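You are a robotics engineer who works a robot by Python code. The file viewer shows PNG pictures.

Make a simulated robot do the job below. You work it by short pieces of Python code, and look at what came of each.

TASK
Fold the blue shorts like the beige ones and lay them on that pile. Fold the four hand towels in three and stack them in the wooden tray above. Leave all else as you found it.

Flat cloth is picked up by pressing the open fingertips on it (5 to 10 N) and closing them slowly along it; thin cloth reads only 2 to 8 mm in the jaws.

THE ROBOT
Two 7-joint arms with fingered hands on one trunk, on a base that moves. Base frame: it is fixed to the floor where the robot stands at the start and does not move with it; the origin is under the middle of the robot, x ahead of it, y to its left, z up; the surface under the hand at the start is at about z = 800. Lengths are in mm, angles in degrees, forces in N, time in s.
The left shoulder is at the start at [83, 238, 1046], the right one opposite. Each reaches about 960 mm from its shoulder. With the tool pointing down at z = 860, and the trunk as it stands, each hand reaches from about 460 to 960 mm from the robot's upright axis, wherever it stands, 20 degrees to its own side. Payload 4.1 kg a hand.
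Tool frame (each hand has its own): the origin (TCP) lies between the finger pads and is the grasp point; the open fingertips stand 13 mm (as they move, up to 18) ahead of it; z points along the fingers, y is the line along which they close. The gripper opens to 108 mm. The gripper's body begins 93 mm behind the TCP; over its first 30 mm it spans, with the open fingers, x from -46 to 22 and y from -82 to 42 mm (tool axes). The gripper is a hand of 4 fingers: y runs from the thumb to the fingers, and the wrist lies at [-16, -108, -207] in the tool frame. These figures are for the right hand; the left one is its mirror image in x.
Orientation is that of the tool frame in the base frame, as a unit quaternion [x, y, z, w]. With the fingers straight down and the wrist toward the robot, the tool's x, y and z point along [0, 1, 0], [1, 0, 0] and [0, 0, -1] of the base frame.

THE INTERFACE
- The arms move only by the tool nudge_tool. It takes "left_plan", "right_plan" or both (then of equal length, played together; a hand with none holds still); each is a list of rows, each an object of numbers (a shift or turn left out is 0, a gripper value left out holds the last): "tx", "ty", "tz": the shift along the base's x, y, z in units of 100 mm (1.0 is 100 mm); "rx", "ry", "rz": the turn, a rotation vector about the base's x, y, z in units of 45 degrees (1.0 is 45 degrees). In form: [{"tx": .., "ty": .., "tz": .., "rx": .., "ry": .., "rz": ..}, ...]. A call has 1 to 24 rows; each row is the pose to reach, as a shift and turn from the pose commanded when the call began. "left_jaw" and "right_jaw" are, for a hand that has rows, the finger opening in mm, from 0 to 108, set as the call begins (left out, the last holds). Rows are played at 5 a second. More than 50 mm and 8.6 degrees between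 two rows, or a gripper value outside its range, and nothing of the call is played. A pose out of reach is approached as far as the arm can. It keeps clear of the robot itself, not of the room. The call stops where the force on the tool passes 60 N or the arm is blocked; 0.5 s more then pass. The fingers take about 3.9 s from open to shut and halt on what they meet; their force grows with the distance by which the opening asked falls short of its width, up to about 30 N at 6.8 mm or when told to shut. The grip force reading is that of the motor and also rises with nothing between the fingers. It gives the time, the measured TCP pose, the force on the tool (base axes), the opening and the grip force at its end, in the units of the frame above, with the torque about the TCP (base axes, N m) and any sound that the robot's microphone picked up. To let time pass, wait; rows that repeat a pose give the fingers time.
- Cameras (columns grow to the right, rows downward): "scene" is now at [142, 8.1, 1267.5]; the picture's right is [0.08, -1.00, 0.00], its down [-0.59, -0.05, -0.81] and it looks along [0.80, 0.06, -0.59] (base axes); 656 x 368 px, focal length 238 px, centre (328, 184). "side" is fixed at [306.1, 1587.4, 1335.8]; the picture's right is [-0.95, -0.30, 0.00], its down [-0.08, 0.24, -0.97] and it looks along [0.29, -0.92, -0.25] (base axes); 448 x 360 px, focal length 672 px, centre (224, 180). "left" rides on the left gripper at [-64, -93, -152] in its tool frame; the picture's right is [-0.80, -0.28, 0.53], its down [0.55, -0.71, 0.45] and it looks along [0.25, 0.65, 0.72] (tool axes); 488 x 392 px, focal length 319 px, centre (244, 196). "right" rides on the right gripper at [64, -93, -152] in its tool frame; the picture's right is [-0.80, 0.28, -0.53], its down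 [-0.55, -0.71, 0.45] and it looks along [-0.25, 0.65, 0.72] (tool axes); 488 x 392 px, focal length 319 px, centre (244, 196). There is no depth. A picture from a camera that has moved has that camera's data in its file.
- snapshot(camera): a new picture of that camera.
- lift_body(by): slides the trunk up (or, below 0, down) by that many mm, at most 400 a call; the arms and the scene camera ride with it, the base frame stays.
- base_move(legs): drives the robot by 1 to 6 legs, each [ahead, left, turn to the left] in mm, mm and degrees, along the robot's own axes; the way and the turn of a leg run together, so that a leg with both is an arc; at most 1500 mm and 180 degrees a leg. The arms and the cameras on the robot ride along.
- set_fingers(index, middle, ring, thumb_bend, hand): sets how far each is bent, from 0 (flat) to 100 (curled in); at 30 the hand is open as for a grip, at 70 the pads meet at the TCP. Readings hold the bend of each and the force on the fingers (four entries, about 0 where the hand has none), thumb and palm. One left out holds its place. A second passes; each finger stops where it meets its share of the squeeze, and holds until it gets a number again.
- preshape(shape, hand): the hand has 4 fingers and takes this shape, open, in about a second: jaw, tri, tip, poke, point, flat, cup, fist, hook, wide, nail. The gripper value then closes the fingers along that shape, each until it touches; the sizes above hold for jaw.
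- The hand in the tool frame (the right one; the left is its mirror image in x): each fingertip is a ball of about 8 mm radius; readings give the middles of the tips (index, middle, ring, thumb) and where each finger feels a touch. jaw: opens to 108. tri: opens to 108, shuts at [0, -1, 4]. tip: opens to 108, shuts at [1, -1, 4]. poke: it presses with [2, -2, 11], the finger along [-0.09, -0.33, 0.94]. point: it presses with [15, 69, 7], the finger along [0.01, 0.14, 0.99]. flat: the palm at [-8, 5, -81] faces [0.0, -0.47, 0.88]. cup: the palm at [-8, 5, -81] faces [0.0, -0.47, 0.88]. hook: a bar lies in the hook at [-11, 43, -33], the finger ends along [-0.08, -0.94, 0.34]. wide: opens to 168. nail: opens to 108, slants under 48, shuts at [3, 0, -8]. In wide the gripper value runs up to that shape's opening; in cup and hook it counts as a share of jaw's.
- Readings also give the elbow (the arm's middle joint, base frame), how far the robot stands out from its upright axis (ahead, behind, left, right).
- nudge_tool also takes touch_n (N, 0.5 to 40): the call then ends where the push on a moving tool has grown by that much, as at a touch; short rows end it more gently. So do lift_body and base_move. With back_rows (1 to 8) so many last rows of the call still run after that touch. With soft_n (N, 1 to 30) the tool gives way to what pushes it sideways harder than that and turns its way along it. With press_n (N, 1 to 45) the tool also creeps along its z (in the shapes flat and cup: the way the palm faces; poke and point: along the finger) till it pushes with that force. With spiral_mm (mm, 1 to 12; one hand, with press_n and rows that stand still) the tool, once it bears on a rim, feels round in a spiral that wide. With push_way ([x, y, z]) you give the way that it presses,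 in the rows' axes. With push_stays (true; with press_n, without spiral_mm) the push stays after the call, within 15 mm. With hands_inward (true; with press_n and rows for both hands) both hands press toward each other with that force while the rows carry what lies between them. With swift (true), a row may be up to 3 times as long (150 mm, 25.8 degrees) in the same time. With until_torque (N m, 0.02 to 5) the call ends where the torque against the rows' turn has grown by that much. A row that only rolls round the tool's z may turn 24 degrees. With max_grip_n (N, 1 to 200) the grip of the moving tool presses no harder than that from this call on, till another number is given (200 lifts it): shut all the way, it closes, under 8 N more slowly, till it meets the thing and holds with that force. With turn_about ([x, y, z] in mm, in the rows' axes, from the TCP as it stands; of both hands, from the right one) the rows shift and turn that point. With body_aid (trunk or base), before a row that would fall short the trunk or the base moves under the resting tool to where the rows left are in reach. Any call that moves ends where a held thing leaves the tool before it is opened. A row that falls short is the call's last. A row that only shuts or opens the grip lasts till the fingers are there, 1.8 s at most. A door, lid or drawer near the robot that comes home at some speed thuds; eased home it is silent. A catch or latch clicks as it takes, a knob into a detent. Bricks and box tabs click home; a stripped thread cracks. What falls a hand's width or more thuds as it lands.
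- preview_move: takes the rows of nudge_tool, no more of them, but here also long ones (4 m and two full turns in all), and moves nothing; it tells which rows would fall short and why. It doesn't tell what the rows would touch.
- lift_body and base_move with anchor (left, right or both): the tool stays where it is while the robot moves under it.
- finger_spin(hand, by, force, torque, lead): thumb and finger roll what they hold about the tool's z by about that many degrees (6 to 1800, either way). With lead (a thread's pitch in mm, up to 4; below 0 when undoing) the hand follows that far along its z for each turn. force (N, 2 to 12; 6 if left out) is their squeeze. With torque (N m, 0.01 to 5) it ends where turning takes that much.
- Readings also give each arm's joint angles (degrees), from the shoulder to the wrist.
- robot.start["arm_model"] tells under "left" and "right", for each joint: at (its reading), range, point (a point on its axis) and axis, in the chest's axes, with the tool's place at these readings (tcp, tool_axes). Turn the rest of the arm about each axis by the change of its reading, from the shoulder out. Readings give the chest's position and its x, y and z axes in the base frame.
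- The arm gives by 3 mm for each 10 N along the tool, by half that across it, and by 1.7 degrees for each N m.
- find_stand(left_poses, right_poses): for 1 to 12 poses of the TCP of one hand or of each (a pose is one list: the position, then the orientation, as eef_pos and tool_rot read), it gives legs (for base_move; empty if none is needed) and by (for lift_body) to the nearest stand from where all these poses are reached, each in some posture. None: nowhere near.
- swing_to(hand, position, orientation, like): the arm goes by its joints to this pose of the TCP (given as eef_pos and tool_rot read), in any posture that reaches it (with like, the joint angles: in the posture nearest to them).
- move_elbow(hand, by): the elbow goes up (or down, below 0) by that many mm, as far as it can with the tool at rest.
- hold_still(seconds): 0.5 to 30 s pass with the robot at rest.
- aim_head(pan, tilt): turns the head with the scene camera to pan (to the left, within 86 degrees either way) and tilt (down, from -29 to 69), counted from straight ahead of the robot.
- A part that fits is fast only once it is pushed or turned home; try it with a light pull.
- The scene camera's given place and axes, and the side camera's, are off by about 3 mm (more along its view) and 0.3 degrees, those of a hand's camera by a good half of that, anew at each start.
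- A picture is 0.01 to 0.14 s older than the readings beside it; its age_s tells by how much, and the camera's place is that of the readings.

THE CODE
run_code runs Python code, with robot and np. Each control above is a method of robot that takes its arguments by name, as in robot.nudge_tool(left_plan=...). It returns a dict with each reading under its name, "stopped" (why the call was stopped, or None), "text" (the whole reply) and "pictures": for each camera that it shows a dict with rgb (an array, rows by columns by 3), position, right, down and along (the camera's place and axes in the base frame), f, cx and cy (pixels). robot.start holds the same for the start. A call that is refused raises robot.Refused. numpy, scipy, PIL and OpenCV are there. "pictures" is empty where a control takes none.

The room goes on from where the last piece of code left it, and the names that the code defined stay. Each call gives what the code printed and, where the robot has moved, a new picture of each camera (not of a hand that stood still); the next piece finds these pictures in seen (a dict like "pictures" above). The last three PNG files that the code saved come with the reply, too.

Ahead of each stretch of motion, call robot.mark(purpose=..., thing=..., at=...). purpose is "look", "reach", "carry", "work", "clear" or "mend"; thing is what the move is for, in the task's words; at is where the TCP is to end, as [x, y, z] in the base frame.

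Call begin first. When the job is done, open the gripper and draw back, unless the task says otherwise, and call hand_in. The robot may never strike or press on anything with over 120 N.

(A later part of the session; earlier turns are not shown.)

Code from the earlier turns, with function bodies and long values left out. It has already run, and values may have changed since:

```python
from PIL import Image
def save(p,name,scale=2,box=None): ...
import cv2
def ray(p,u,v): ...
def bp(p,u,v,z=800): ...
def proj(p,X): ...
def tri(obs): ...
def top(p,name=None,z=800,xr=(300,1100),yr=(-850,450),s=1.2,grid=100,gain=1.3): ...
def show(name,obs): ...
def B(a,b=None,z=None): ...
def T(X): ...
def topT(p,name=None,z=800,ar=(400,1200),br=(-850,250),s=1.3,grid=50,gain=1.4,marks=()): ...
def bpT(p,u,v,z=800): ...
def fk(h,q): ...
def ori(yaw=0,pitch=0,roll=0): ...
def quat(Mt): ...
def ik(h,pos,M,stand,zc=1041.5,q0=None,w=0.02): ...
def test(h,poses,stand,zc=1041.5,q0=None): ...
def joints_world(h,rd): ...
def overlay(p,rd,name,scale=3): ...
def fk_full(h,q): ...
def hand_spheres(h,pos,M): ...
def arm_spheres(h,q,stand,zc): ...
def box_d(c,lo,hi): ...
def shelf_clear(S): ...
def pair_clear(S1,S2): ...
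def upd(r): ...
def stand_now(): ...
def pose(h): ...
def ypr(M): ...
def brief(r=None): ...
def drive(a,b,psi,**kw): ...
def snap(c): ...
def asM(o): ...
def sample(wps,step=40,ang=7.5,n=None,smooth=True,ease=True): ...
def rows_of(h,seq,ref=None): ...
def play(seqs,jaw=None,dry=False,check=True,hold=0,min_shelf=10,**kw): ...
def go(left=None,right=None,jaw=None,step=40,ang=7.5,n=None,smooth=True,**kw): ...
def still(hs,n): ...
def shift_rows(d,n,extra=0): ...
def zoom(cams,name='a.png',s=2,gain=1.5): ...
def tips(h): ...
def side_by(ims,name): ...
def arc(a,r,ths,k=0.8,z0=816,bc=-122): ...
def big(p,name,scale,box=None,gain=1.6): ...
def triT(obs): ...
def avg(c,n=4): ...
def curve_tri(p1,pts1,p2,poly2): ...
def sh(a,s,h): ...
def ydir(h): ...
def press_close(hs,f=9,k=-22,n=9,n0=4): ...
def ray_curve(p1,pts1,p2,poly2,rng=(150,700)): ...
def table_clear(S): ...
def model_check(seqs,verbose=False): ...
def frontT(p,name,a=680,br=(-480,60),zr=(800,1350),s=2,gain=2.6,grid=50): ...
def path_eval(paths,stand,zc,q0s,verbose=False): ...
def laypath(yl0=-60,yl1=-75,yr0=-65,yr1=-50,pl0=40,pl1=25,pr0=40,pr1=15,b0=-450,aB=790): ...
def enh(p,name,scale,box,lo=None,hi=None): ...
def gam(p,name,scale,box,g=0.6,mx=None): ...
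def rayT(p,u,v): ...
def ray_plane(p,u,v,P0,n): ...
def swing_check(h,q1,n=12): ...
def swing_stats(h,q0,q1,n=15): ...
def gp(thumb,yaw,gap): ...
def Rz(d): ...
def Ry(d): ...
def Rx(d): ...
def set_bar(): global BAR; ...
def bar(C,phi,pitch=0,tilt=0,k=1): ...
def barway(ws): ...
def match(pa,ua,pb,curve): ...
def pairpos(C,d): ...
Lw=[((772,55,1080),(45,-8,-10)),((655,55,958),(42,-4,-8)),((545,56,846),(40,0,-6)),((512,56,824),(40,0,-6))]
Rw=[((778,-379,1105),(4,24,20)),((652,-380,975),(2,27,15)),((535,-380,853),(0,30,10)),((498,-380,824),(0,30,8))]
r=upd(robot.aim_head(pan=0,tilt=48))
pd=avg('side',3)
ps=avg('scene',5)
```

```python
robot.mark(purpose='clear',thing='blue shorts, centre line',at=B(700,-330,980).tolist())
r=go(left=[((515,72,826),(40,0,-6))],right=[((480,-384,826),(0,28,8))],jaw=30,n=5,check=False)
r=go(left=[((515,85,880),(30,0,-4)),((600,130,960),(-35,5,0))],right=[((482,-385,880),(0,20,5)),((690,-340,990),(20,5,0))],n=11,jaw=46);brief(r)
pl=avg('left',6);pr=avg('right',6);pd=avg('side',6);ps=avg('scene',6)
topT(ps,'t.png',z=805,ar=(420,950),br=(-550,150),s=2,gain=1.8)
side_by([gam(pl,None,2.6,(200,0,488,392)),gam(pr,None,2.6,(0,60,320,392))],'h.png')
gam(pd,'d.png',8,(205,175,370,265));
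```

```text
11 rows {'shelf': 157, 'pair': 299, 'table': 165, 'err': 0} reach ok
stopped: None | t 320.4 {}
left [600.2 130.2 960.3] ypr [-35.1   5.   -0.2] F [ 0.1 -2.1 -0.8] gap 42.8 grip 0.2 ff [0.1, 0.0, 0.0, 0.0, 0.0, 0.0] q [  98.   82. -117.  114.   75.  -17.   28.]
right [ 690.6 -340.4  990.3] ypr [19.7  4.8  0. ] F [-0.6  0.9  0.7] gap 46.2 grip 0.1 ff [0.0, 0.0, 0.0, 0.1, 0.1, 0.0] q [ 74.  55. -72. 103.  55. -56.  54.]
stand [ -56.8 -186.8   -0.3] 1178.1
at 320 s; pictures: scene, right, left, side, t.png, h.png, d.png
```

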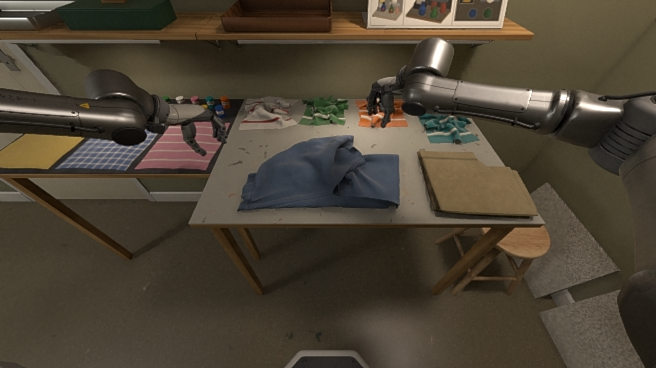

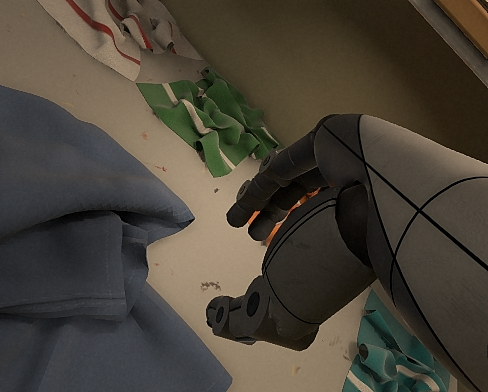

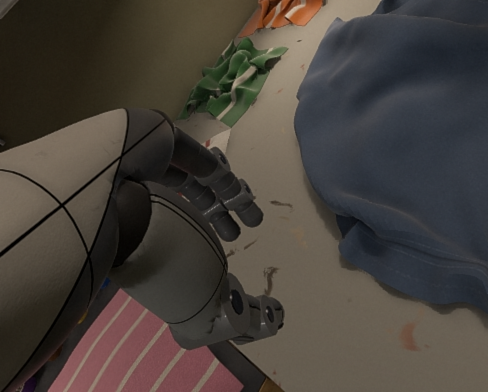

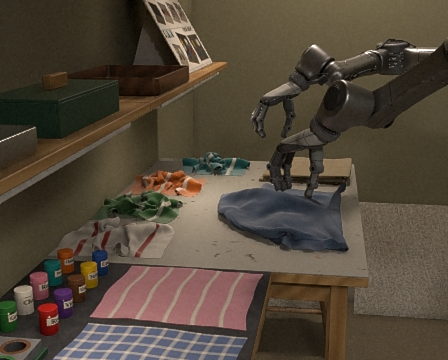

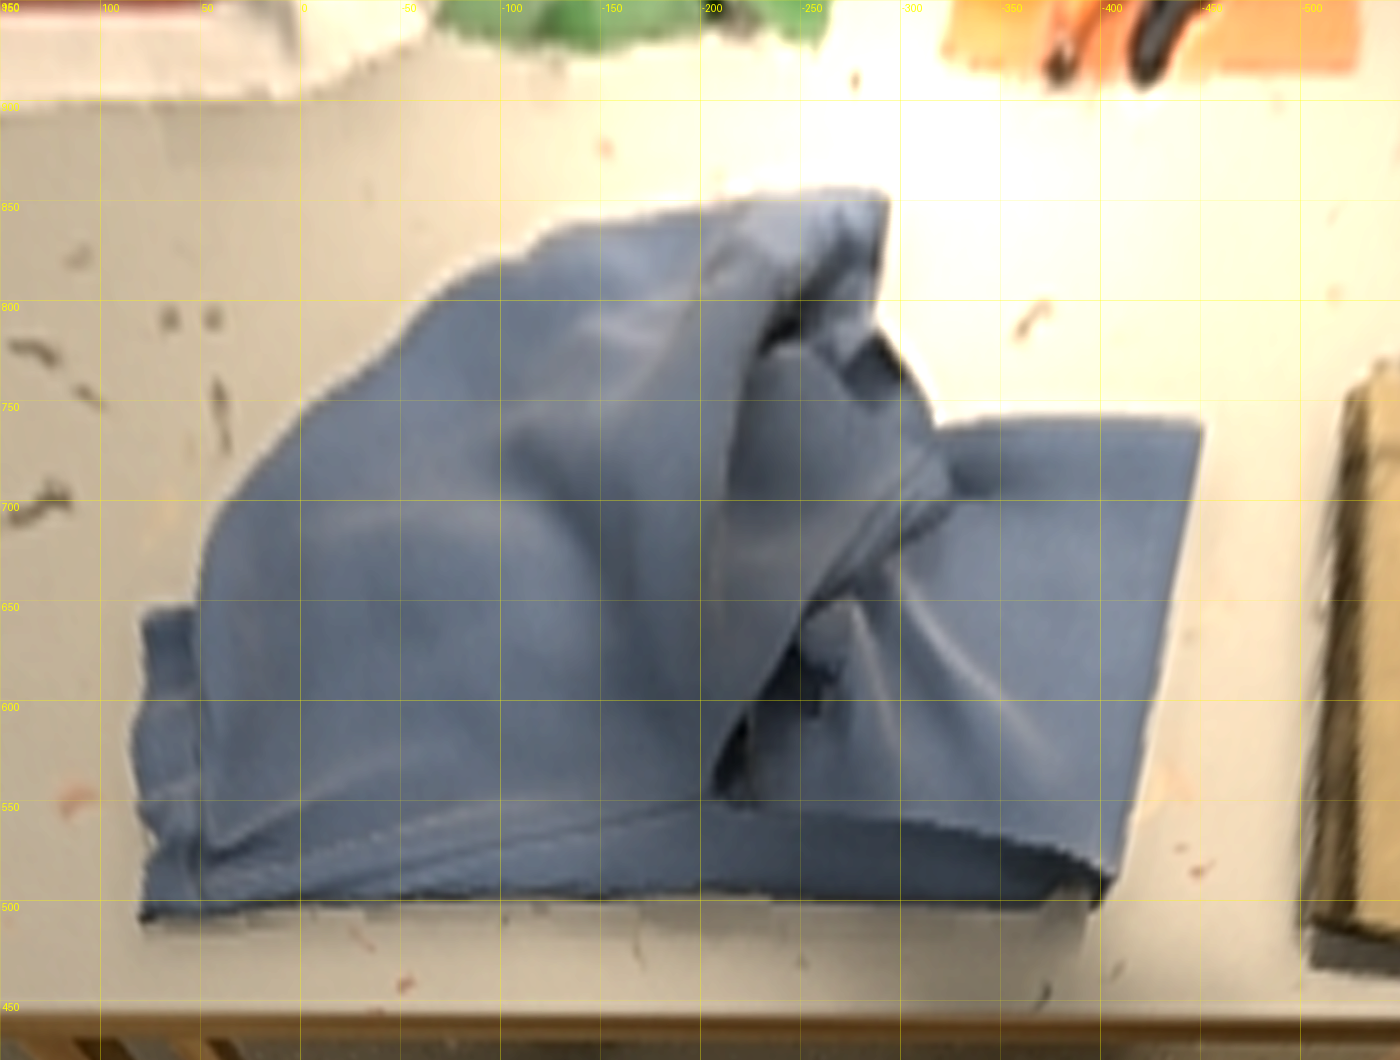

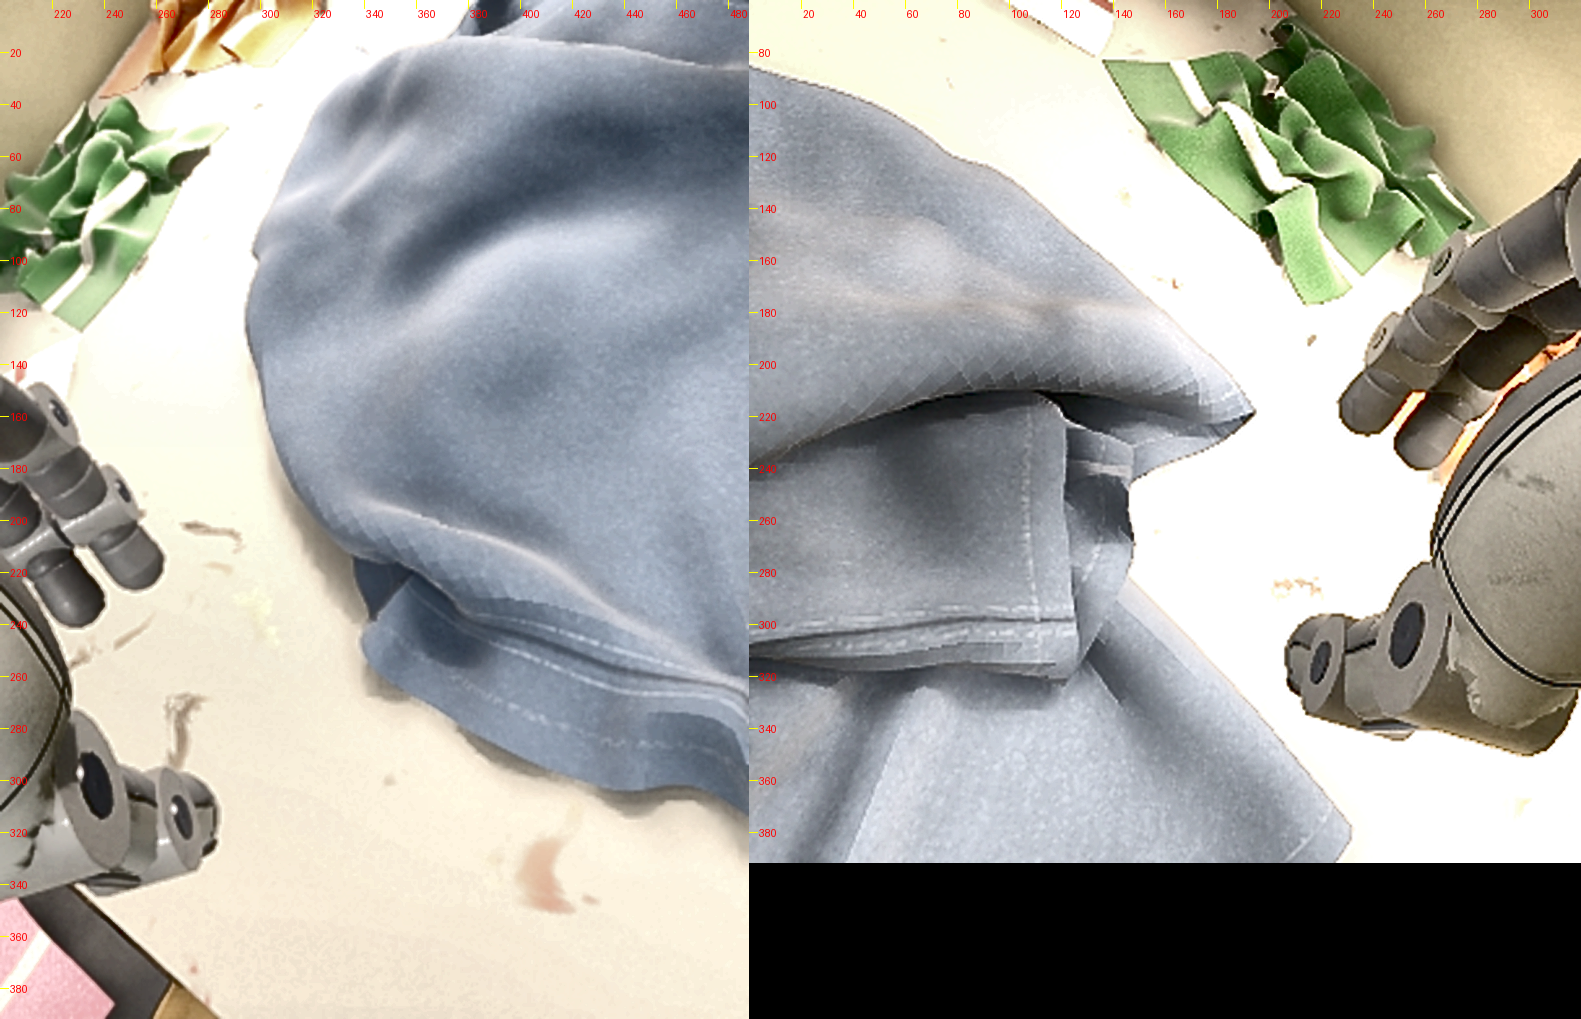

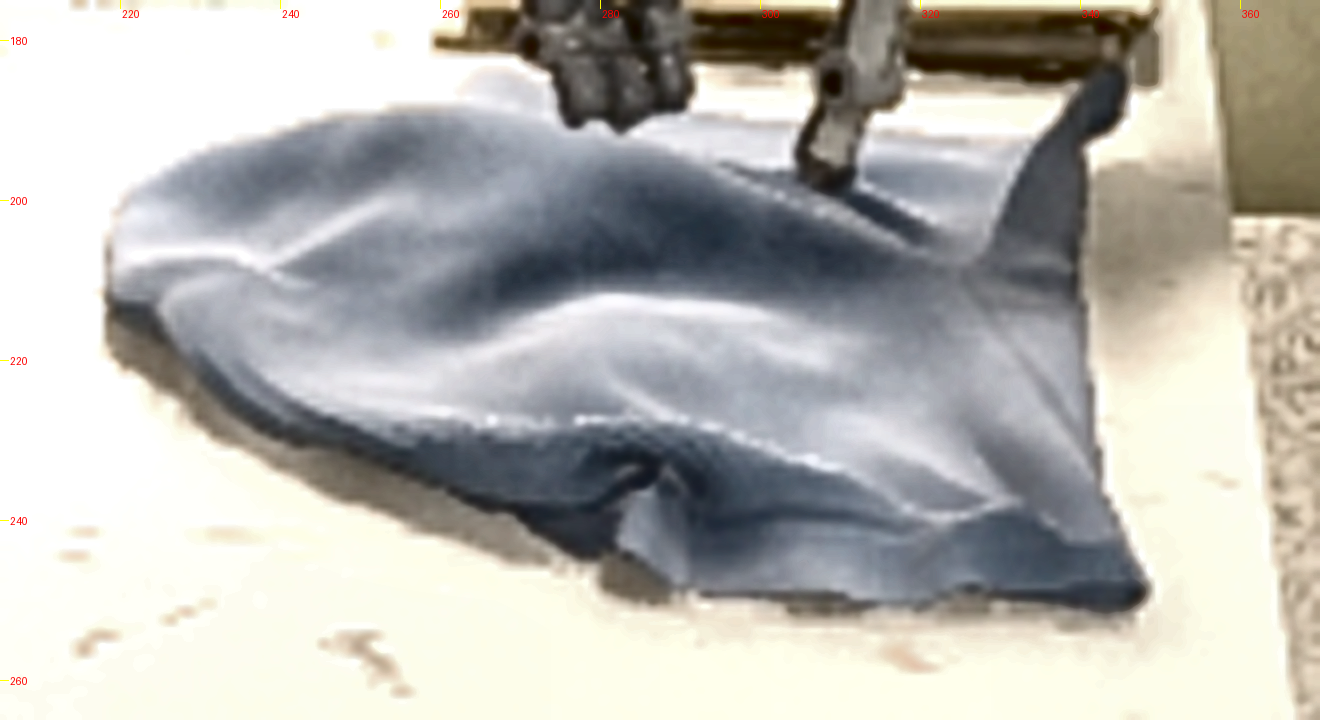

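```python
print('Aw',triT([(pl,339,246),(pd,282.5,243)]),[np.round(bpT(pl,339,246,z)) for z in (805,815,825)])
print('Aw seam',triT([(pl,364,221),(pd,286,233.5)]))
print('edge pts',[np.round(bpT(pl,*uv,805)) for uv in [(345,258),(375,273),(410,295),(440,303)]])
print('dark',[np.round(bpT(pl,*uv,803)) for uv in [(336,217),(342,238)]],np.round(bpT(pd,281,244.5,801)),np.round(bpT(pd,269,238.5,801)))
print('Ao',triT([(pr,194,218),(ps,353,135.5)]),[np.round(bpT(pr,194,218,z)) for z in (803,815)])
print('seam',[np.round(bpT(pr,*uv,805)) for uv in [(175,195),(150,172),(95,125)]])
side_by([topT(pl,None,z=810,ar=(540,760),br=(-20,140),s=4,gain=2.6,grid=20),topT(pr,None,z=808,ar=(700,900),br=(-360,-180),s=4,gain=2.6,grid=20)],'t.png')
gam(pl,'l.png',8,(320,190,440,310));
```

```text
Aw (array([635. ,  65. , 811.3]), [array([0.5, 0.3]), array([-0.2, -0.1])]) [array([639.,  63., 805.]), array([634.,  66., 815.]), array([628.,  68., 825.])]
Aw seam (array([624.8,  33.4, 821. ]), [array([-4.4, -2.8]), array([1.7, 1.1])])
edge pts [array([627.,  72., 805.]), array([595.,  75., 805.]), array([561.,  80., 805.]), array([539.,  76., 805.])]
dark [array([659.,  33., 803.]), array([641.,  54., 803.])] [639.  48. 801.] [670.  11. 801.]
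Ao (array([ 820.4, -289.8,  829.5]), [array([-0.2, -1.7]), array([0.5, 0.3])]) [array([ 841., -290.,  803.]), array([ 831., -290.,  815.])]
seam [array([ 841., -250.,  805.]), array([ 836., -206.,  805.]), array([ 821., -117.,  805.])]
at 320 s; pictures: t.png, l.png
```

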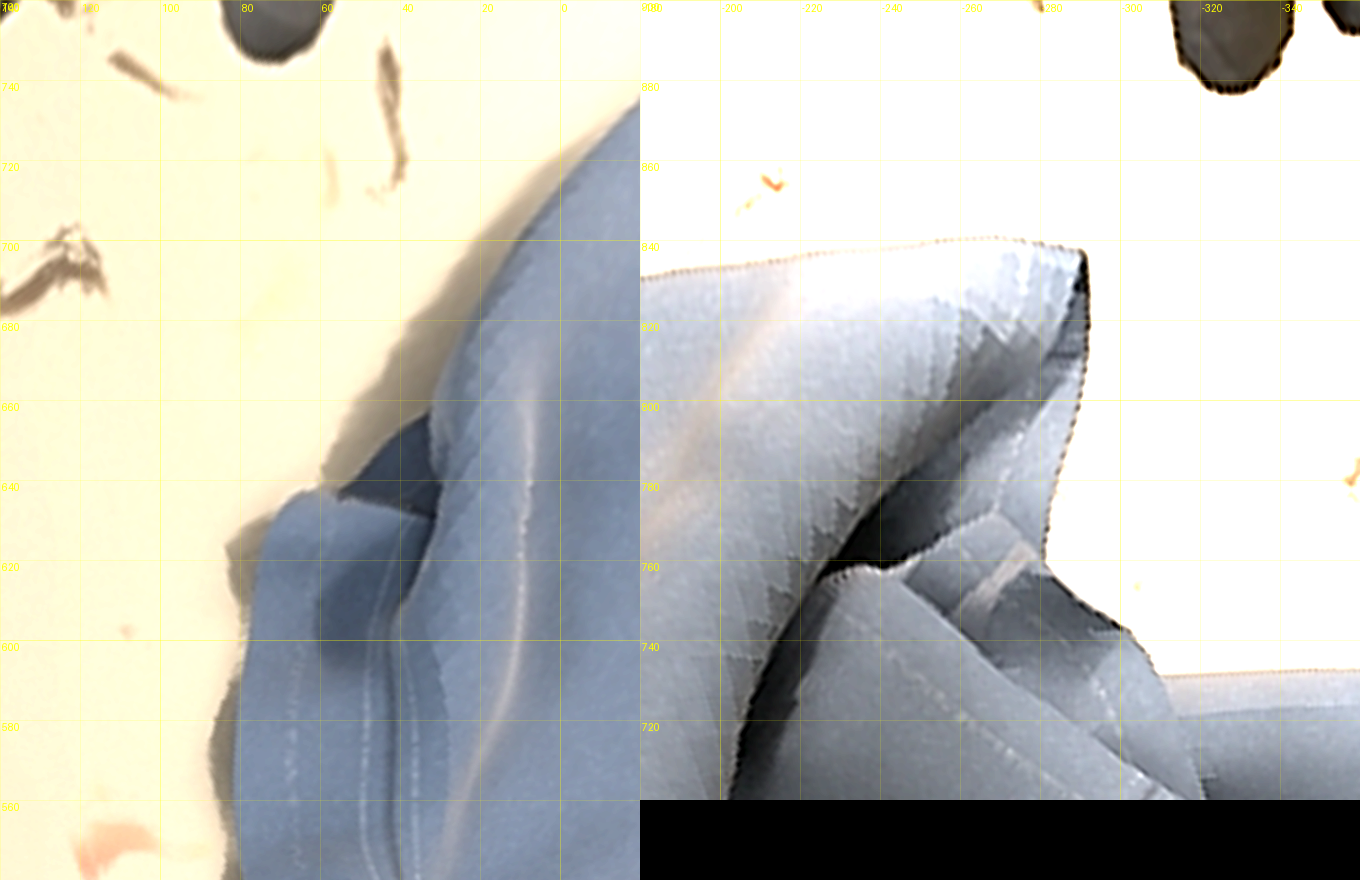

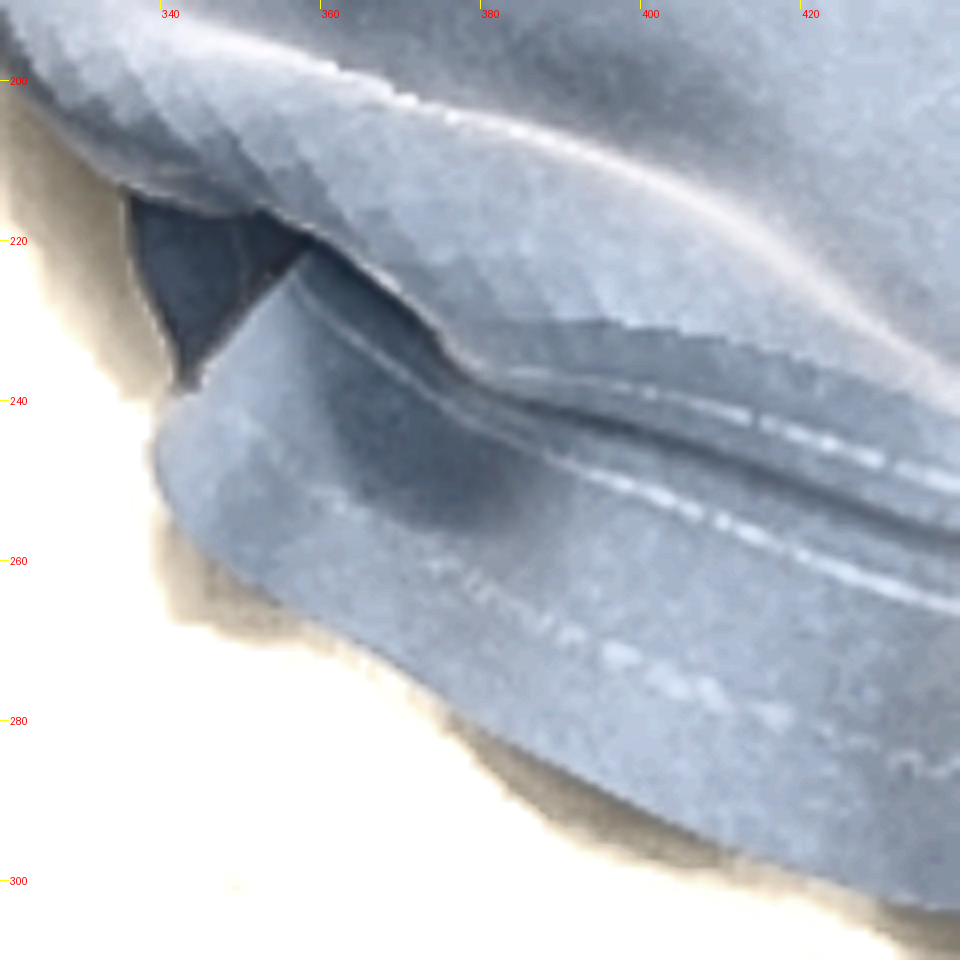

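```python
pr0=pr
robot.mark(purpose='reach',thing='blue shorts, upper hem corner',at=B(822,-268,817).tolist())
r=go(right=[((790,-285,925),(5,8,0)),((815,-268,880),(-8,6,0))],n=6,jaw=50);brief(r)
pr=avg('right',6)
side_by([gam(pr0,None,4,(60,140,240,300)),gam(pr,None,4,(90,180,330,392))],'h.png')
```

```text
6 rows {'shelf': 110, 'pair': 279, 'table': 171, 'err': 0} reach ok
stopped: None | t 322.1 {}
left [599.7 130.  960.2] ypr [-35.1   5.   -0.2] F [ 0.1 -1.1  0.1] gap 42.8 grip 0.0 ff [0.1, 0.0, 0.0, 0.2, 0.0, 0.1] q [  98.   82. -117.  114.   75.  -17.   29.]
right [ 814.3 -268.2  880. ] ypr [-7.9  6.2 -0.2] F [ 0.9  0.9 -0.3] gap 50.2 grip 0.0 ff [0.1, 0.0, 0.0, 0.0, 0.0, 0.1] q [ 74.  24. -77.  60.  40. -60.  73.]
stand [ -56.8 -186.8   -0.3] 1177.2
at 322 s; pictures: scene, right, side, h.png
```

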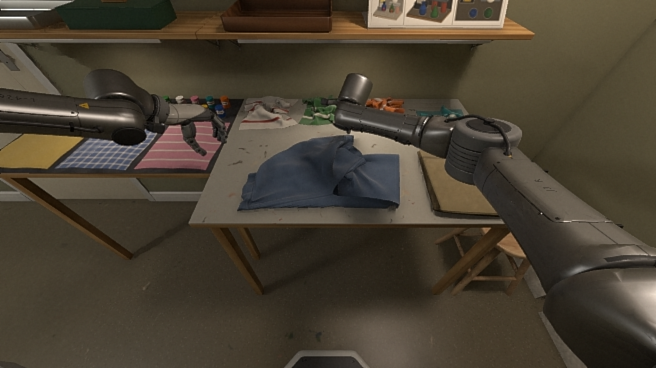

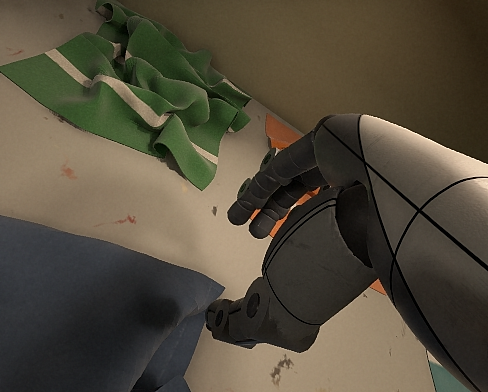

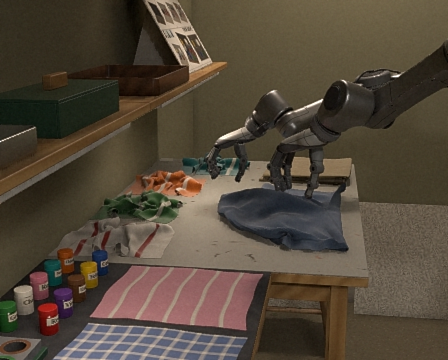

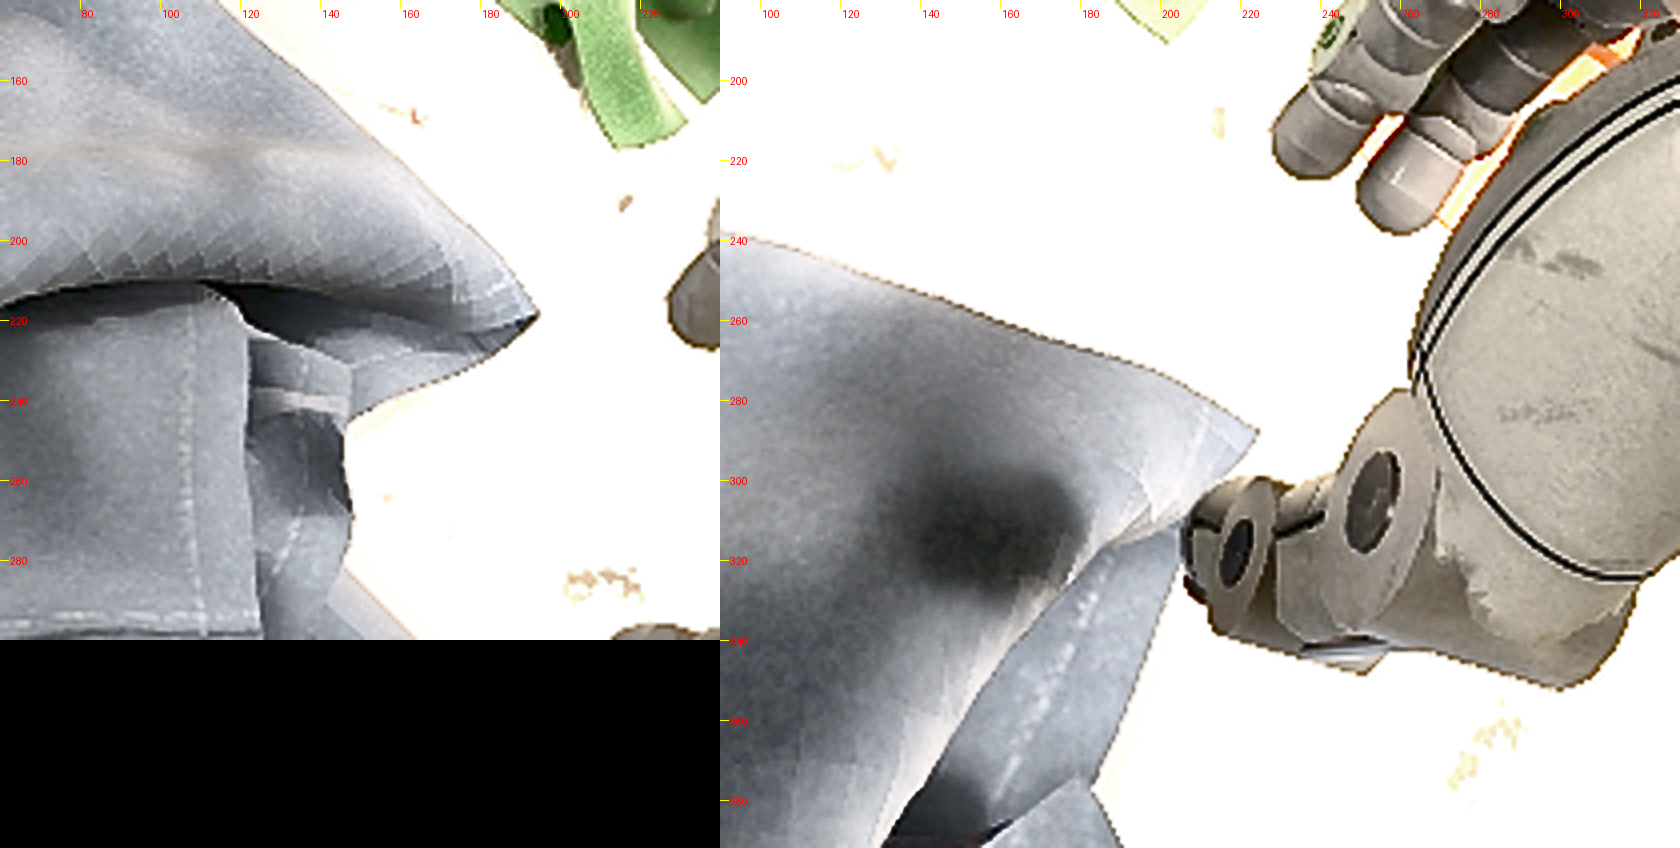

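```python
print(triT([(pr0,194.5,218.3),(pr,224.5,288)]))
seam0=[(194.5,218.3),(183,204),(170,191),(150,172),(125,151),(95,125)]
for uv in [(200,273.5),(170,264),(130,250),(92,239)]: print(match(pr,uv,pr0,seam0))
print(match(pr,(183,376),pr0,[(160,238),(146,245)]))
```

```text
(array([ 827. , -291.8,  821.1]), [array([ 0.5, -0.2]), array([-0.7,  0.8])])
(np.float64(0.0), array([ 839.7, -276.4,  805.7]), array([187.8, 210. ]))
(np.float64(0.17320508075688776), array([ 833.1, -248.7,  813. ]), array([172.7, 193.7]))
(np.float64(0.37416573867739417), array([ 830.8, -218.1,  812.9]), array([155.3, 177. ]))
(np.float64(0.17320508075688776), array([ 829.6, -192.9,  809.4]), array([140.8, 164.3]))
(np.float64(0.17320508075688776), array([ 767. , -280.8,  806.8]), array([151.2, 242.4]))
at 322 s; pictures: none, as the robot has not moved
```

```python
GR=gp((802,-251),0,36)
r=go(right=[((GR[0],GR[1],845),(0,0,0)),((GR[0],GR[1],817),(0,0,0))],n=5,jaw=36,check=False);print(np.round(tips('right')))
r=press_close(['right'],f=6,k=-16,n=7,n0=3)
pr=avg('right',4);gam(pr,'r.png',4,(90,180,330,392));
```

```text
[[ 856. -240.  813.]
 [ 857. -261.  812.]
 [ 857. -278.  814.]
 [ 807. -251.  813.]]
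stopped: None | t 324.9 {}
left [599.7 130.2 960.3] ypr [-35.1   5.   -0.2] F [ 1.7 -0.9 -0.3] gap 42.8 grip 0.1 ff [0.1, 0.1, 0.0, 0.1, 0.0, 0.1] q [  98.   82. -117.  114.   75.  -17.   29.]
right [ 830.6 -250.3  814.4] ypr [-0.2 -0.   0. ] F [0.8 1.3 4.5] gap 35.7 grip 0.1 ff [0.0, 0.0, 0.0, 0.1, 0.0, 0.0] q [ 76.   9. -77.  29.  57. -46.  48.]
stand [ -56.8 -186.8   -0.3] 1177.2
stopped: None | t 327.0 {}
left [599.6 130.3 960.1] ypr [-35.1   5.   -0.2] F [ 0.8 -0.4  0.5] gap 42.8 grip 0.1 ff [0.0, 0.1, 0.1, 0.1, 0.0, 0.0] q [  98.   82. -117.  114.   75.  -17.   29.]
right [ 813.  -250.4  815.2] ypr [-0.2 -0.   0. ] F [3.1 2.4 6.3] gap 0.0 grip 30.1 ff [0.0, 0.0, 0.1, 0.0, 0.1, 0.0] q [ 73.  16. -76.  44.  49. -50.  57.]
stand [ -56.8 -186.8   -0.3] 1177.2
[[[9.4, 3.7, 5.3], [-10.1, 4.6, 6.4], [-28.2, 0.1, 0.8], [1.3, -10.6, 4.5]]]
at 327 s; pictures: scene, right, side, r.png
```

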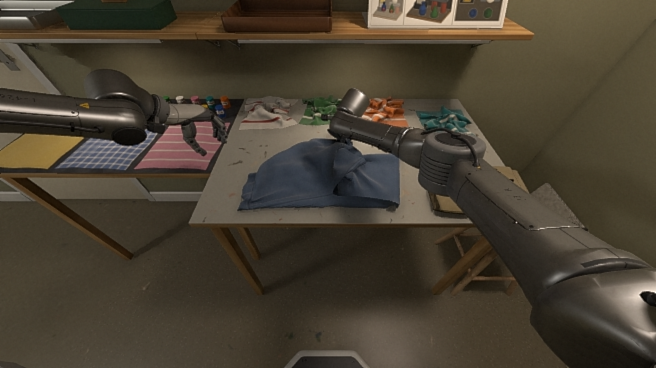

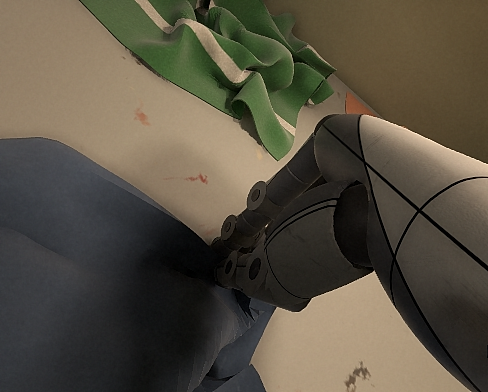

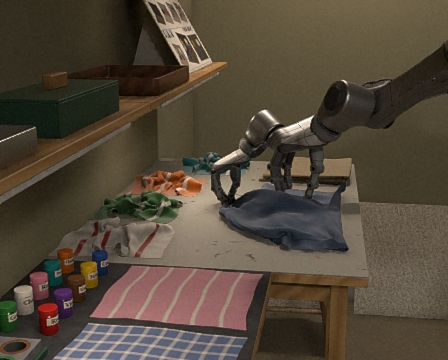

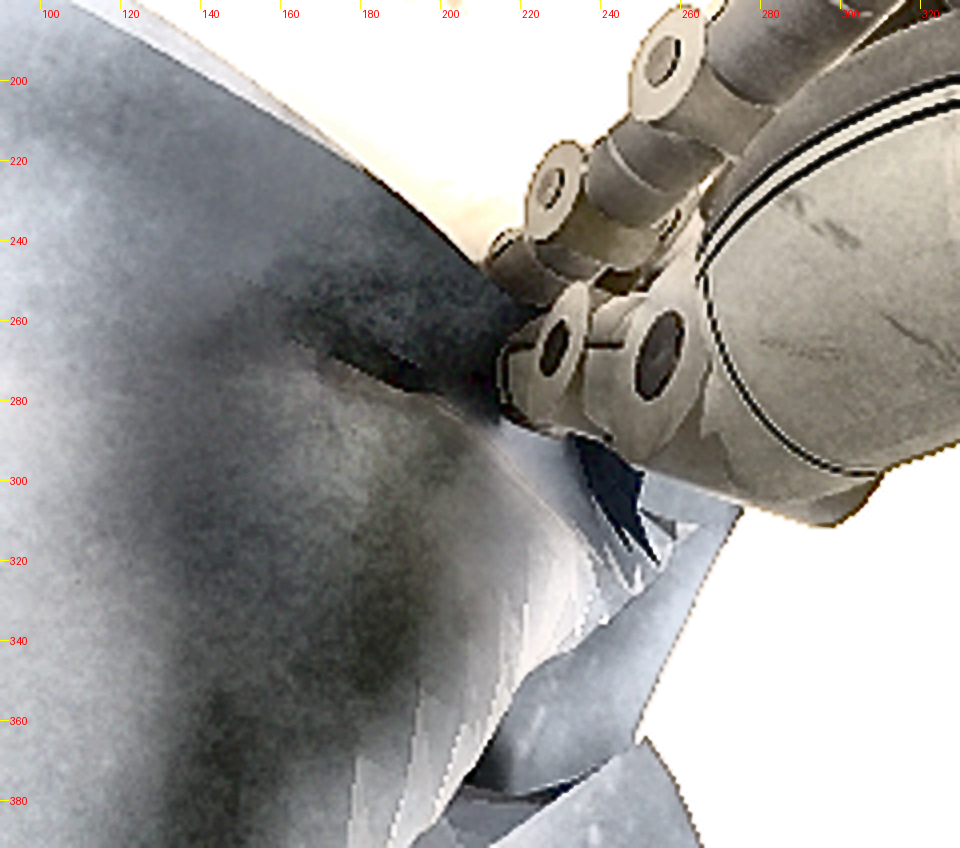

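```python
robot.mark(purpose='work',thing='blue shorts, peel the upper half back',at=B(450,-347,1080).tolist())
r=go(right=[((770,-262,880),(0,2,0)),((610,-305,1020),(-4,4,5)),((450,-347,1080),(-8,4,10))],n=15,hold=2);brief(r);print(r['right_fingertips'])
pl=avg('left',4);pr=avg('right',3);pd=avg('side',4);ps=avg('scene',4)
side_by([gam(ps,None,4.5,(220,90,440,260)),gam(pd,None,4,(215,70,410,270))],'s.png')
gam(pl,'l.png',3,(200,0,488,392));
```

```text
17 rows {'shelf': 148, 'pair': 275, 'table': 159, 'err': 37} right hand would fall short: row 14, 15, 16, 17 (row 14: joint 4, 6 at its end (1 is at the shoulder); short by 14.0 mm and 0.0 degrees; another posture of the arm reaches the last pose; with body_aid the robot looks for a place from which the rows are in reach)
right fingertips at the last pose, as now bent (base frame): [[500.0, -264.0, 1075.0], [499.0, -285.0, 1072.0], [497.0, -302.0, 1073.0], [489.0, -273.0, 1075.0]]
Traceback (most recent call last):
  File "code130", line 2, in <module>
    r=go(right=[((770,-262,880),(0,2,0)),((610,-305,1020),(-4,4,5)),((450,-347,1080),(-8,4,10))],n=15,hold=2);brief(r);print(r['right_fingertips'])
  File "code13", line 72, in go
    return play(sample(w,step,ang,n,smooth),jaw,**kw)
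  File "code13", line 56, in play
    if not ok or mc['shelf']<min_shelf: raise RuntimeError('not played')
                                        ^^^^^^^^^^^^^^^^^^^^^^^^^^^^^^^^
RuntimeError: not played
at 327 s; pictures: scene, side
```

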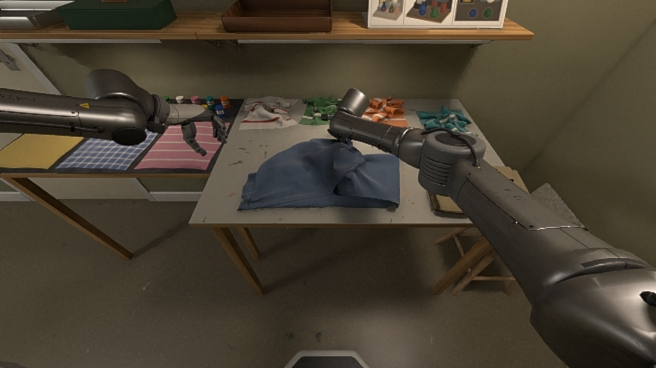

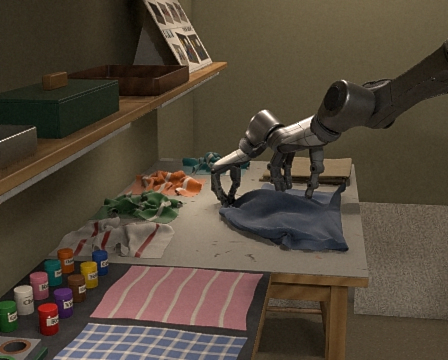

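```python
r=go(right=[((770,-262,880),(0,0,0)),((615,-305,1020),(0,-6,5)),((470,-347,1078),(2,-14,12))],n=15,hold=2);brief(r);print(r['right_fingertips'])
pl=avg('left',4);pr=avg('right',3);pd=avg('side',4);ps=avg('scene',4)
side_by([gam(ps,None,4.5,(220,90,440,260)),gam(pd,None,4,(215,70,410,270))],'s.png')
gam(pl,'l.png',3,(200,0,488,392));
```

```text
17 rows {'shelf': 144, 'pair': 276, 'table': 159, 'err': 0} reach ok
stopped: None | t 331.2 {}
left [600.  129.4 960.3] ypr [-35.1   5.    0. ] F [ 1.1 -0.8 -1.4] gap 42.8 grip 0.1 ff [0.1, 0.0, 0.0, 0.1, 0.1, 0.0] q [  99.   81. -118.  114.   75.  -17.   29.]
right [ 468.6 -347.7 1076. ] ypr [  2.  -14.3  12.4] F [ 1.   1.5 -2.1] gap 0.0 grip 30.2 ff [0.0, 0.0, 0.0, 0.1, 0.0, 0.0] q [ 70.  69. -49. 136.  82. -83.  82.]
stand [ -56.8 -186.8   -0.3] 1177.7
[[9.9, 3.8, 5.3], [-12.3, 1.6, 3.4], [-28.2, 0.1, 0.8], [0.9, -7.5, 3.2]]
at 332 s; pictures: scene, right, side, s.png, l.png
```

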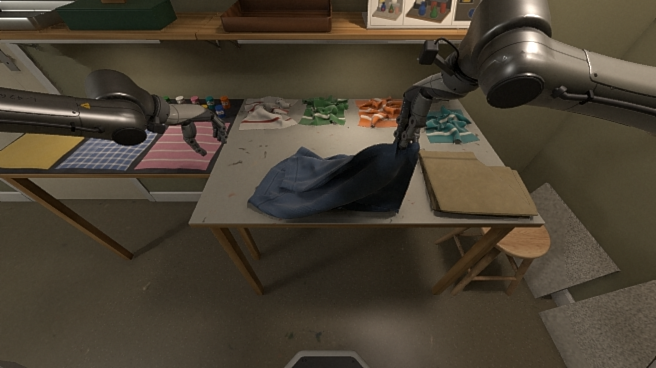

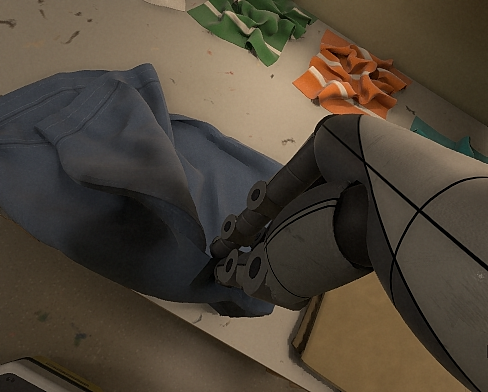

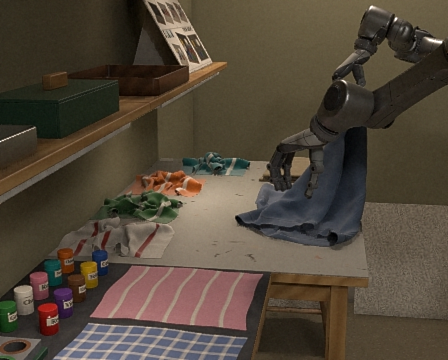

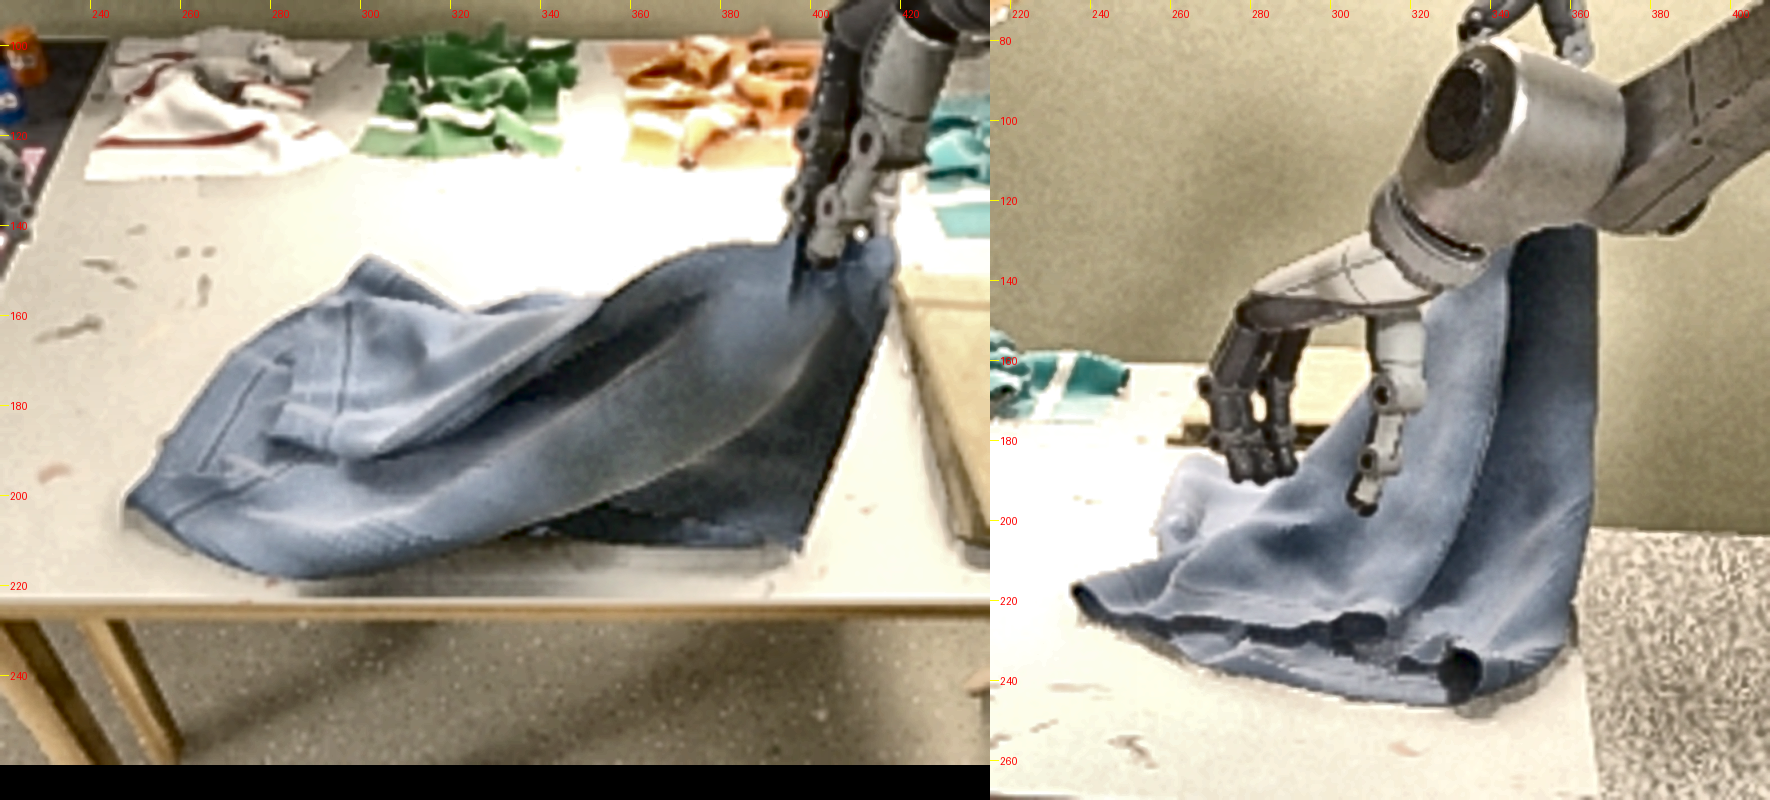

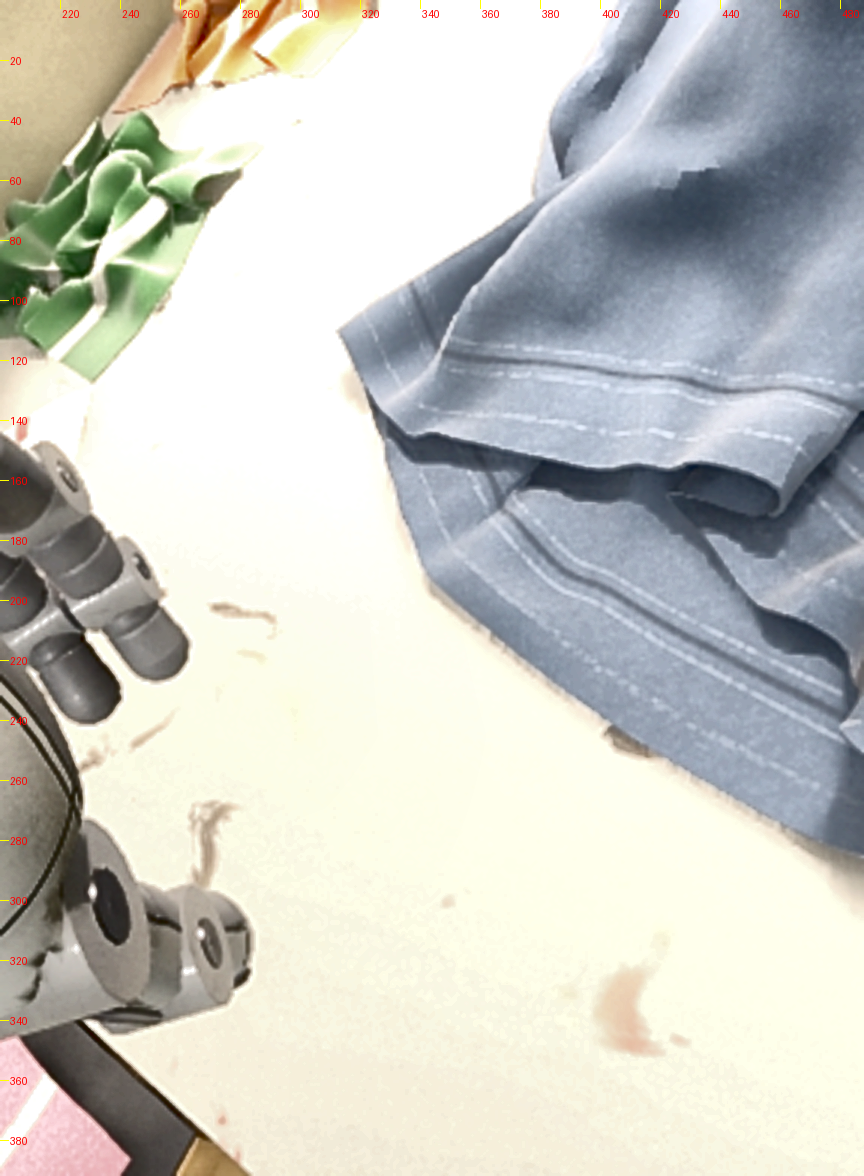

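```python
import inspect
pl=avg('left',4);pr=avg('right',4);ps=avg('scene',4);pd=avg('side',4)
Image.fromarray(cv2.resize(ps['rgb'],None,fx=2,fy=2,interpolation=cv2.INTER_CUBIC)).save('s.png')
gam(pl,'l.png',2.4,(0,0,488,392))
gam(pr,'r.png',2.4,(0,0,488,392))
brief()
```

```text
left [600.  129.4 960.3] ypr [-35.1   5.    0. ] F [ 1.1 -0.8 -1.4] gap 42.8 grip 0.1 ff [0.1, 0.0, 0.0, 0.1, 0.1, 0.0] q [  99.   81. -118.  114.   75.  -17.   29.]
right [ 468.6 -347.7 1076. ] ypr [  2.  -14.3  12.4] F [ 1.   1.5 -2.1] gap 0.0 grip 30.2 ff [0.0, 0.0, 0.0, 0.1, 0.0, 0.0] q [ 70.  69. -49. 136.  82. -83.  82.]
stand [ -56.8 -186.8   -0.3] 1177.7
at 332 s; pictures: s.png, l.png, r.png
```

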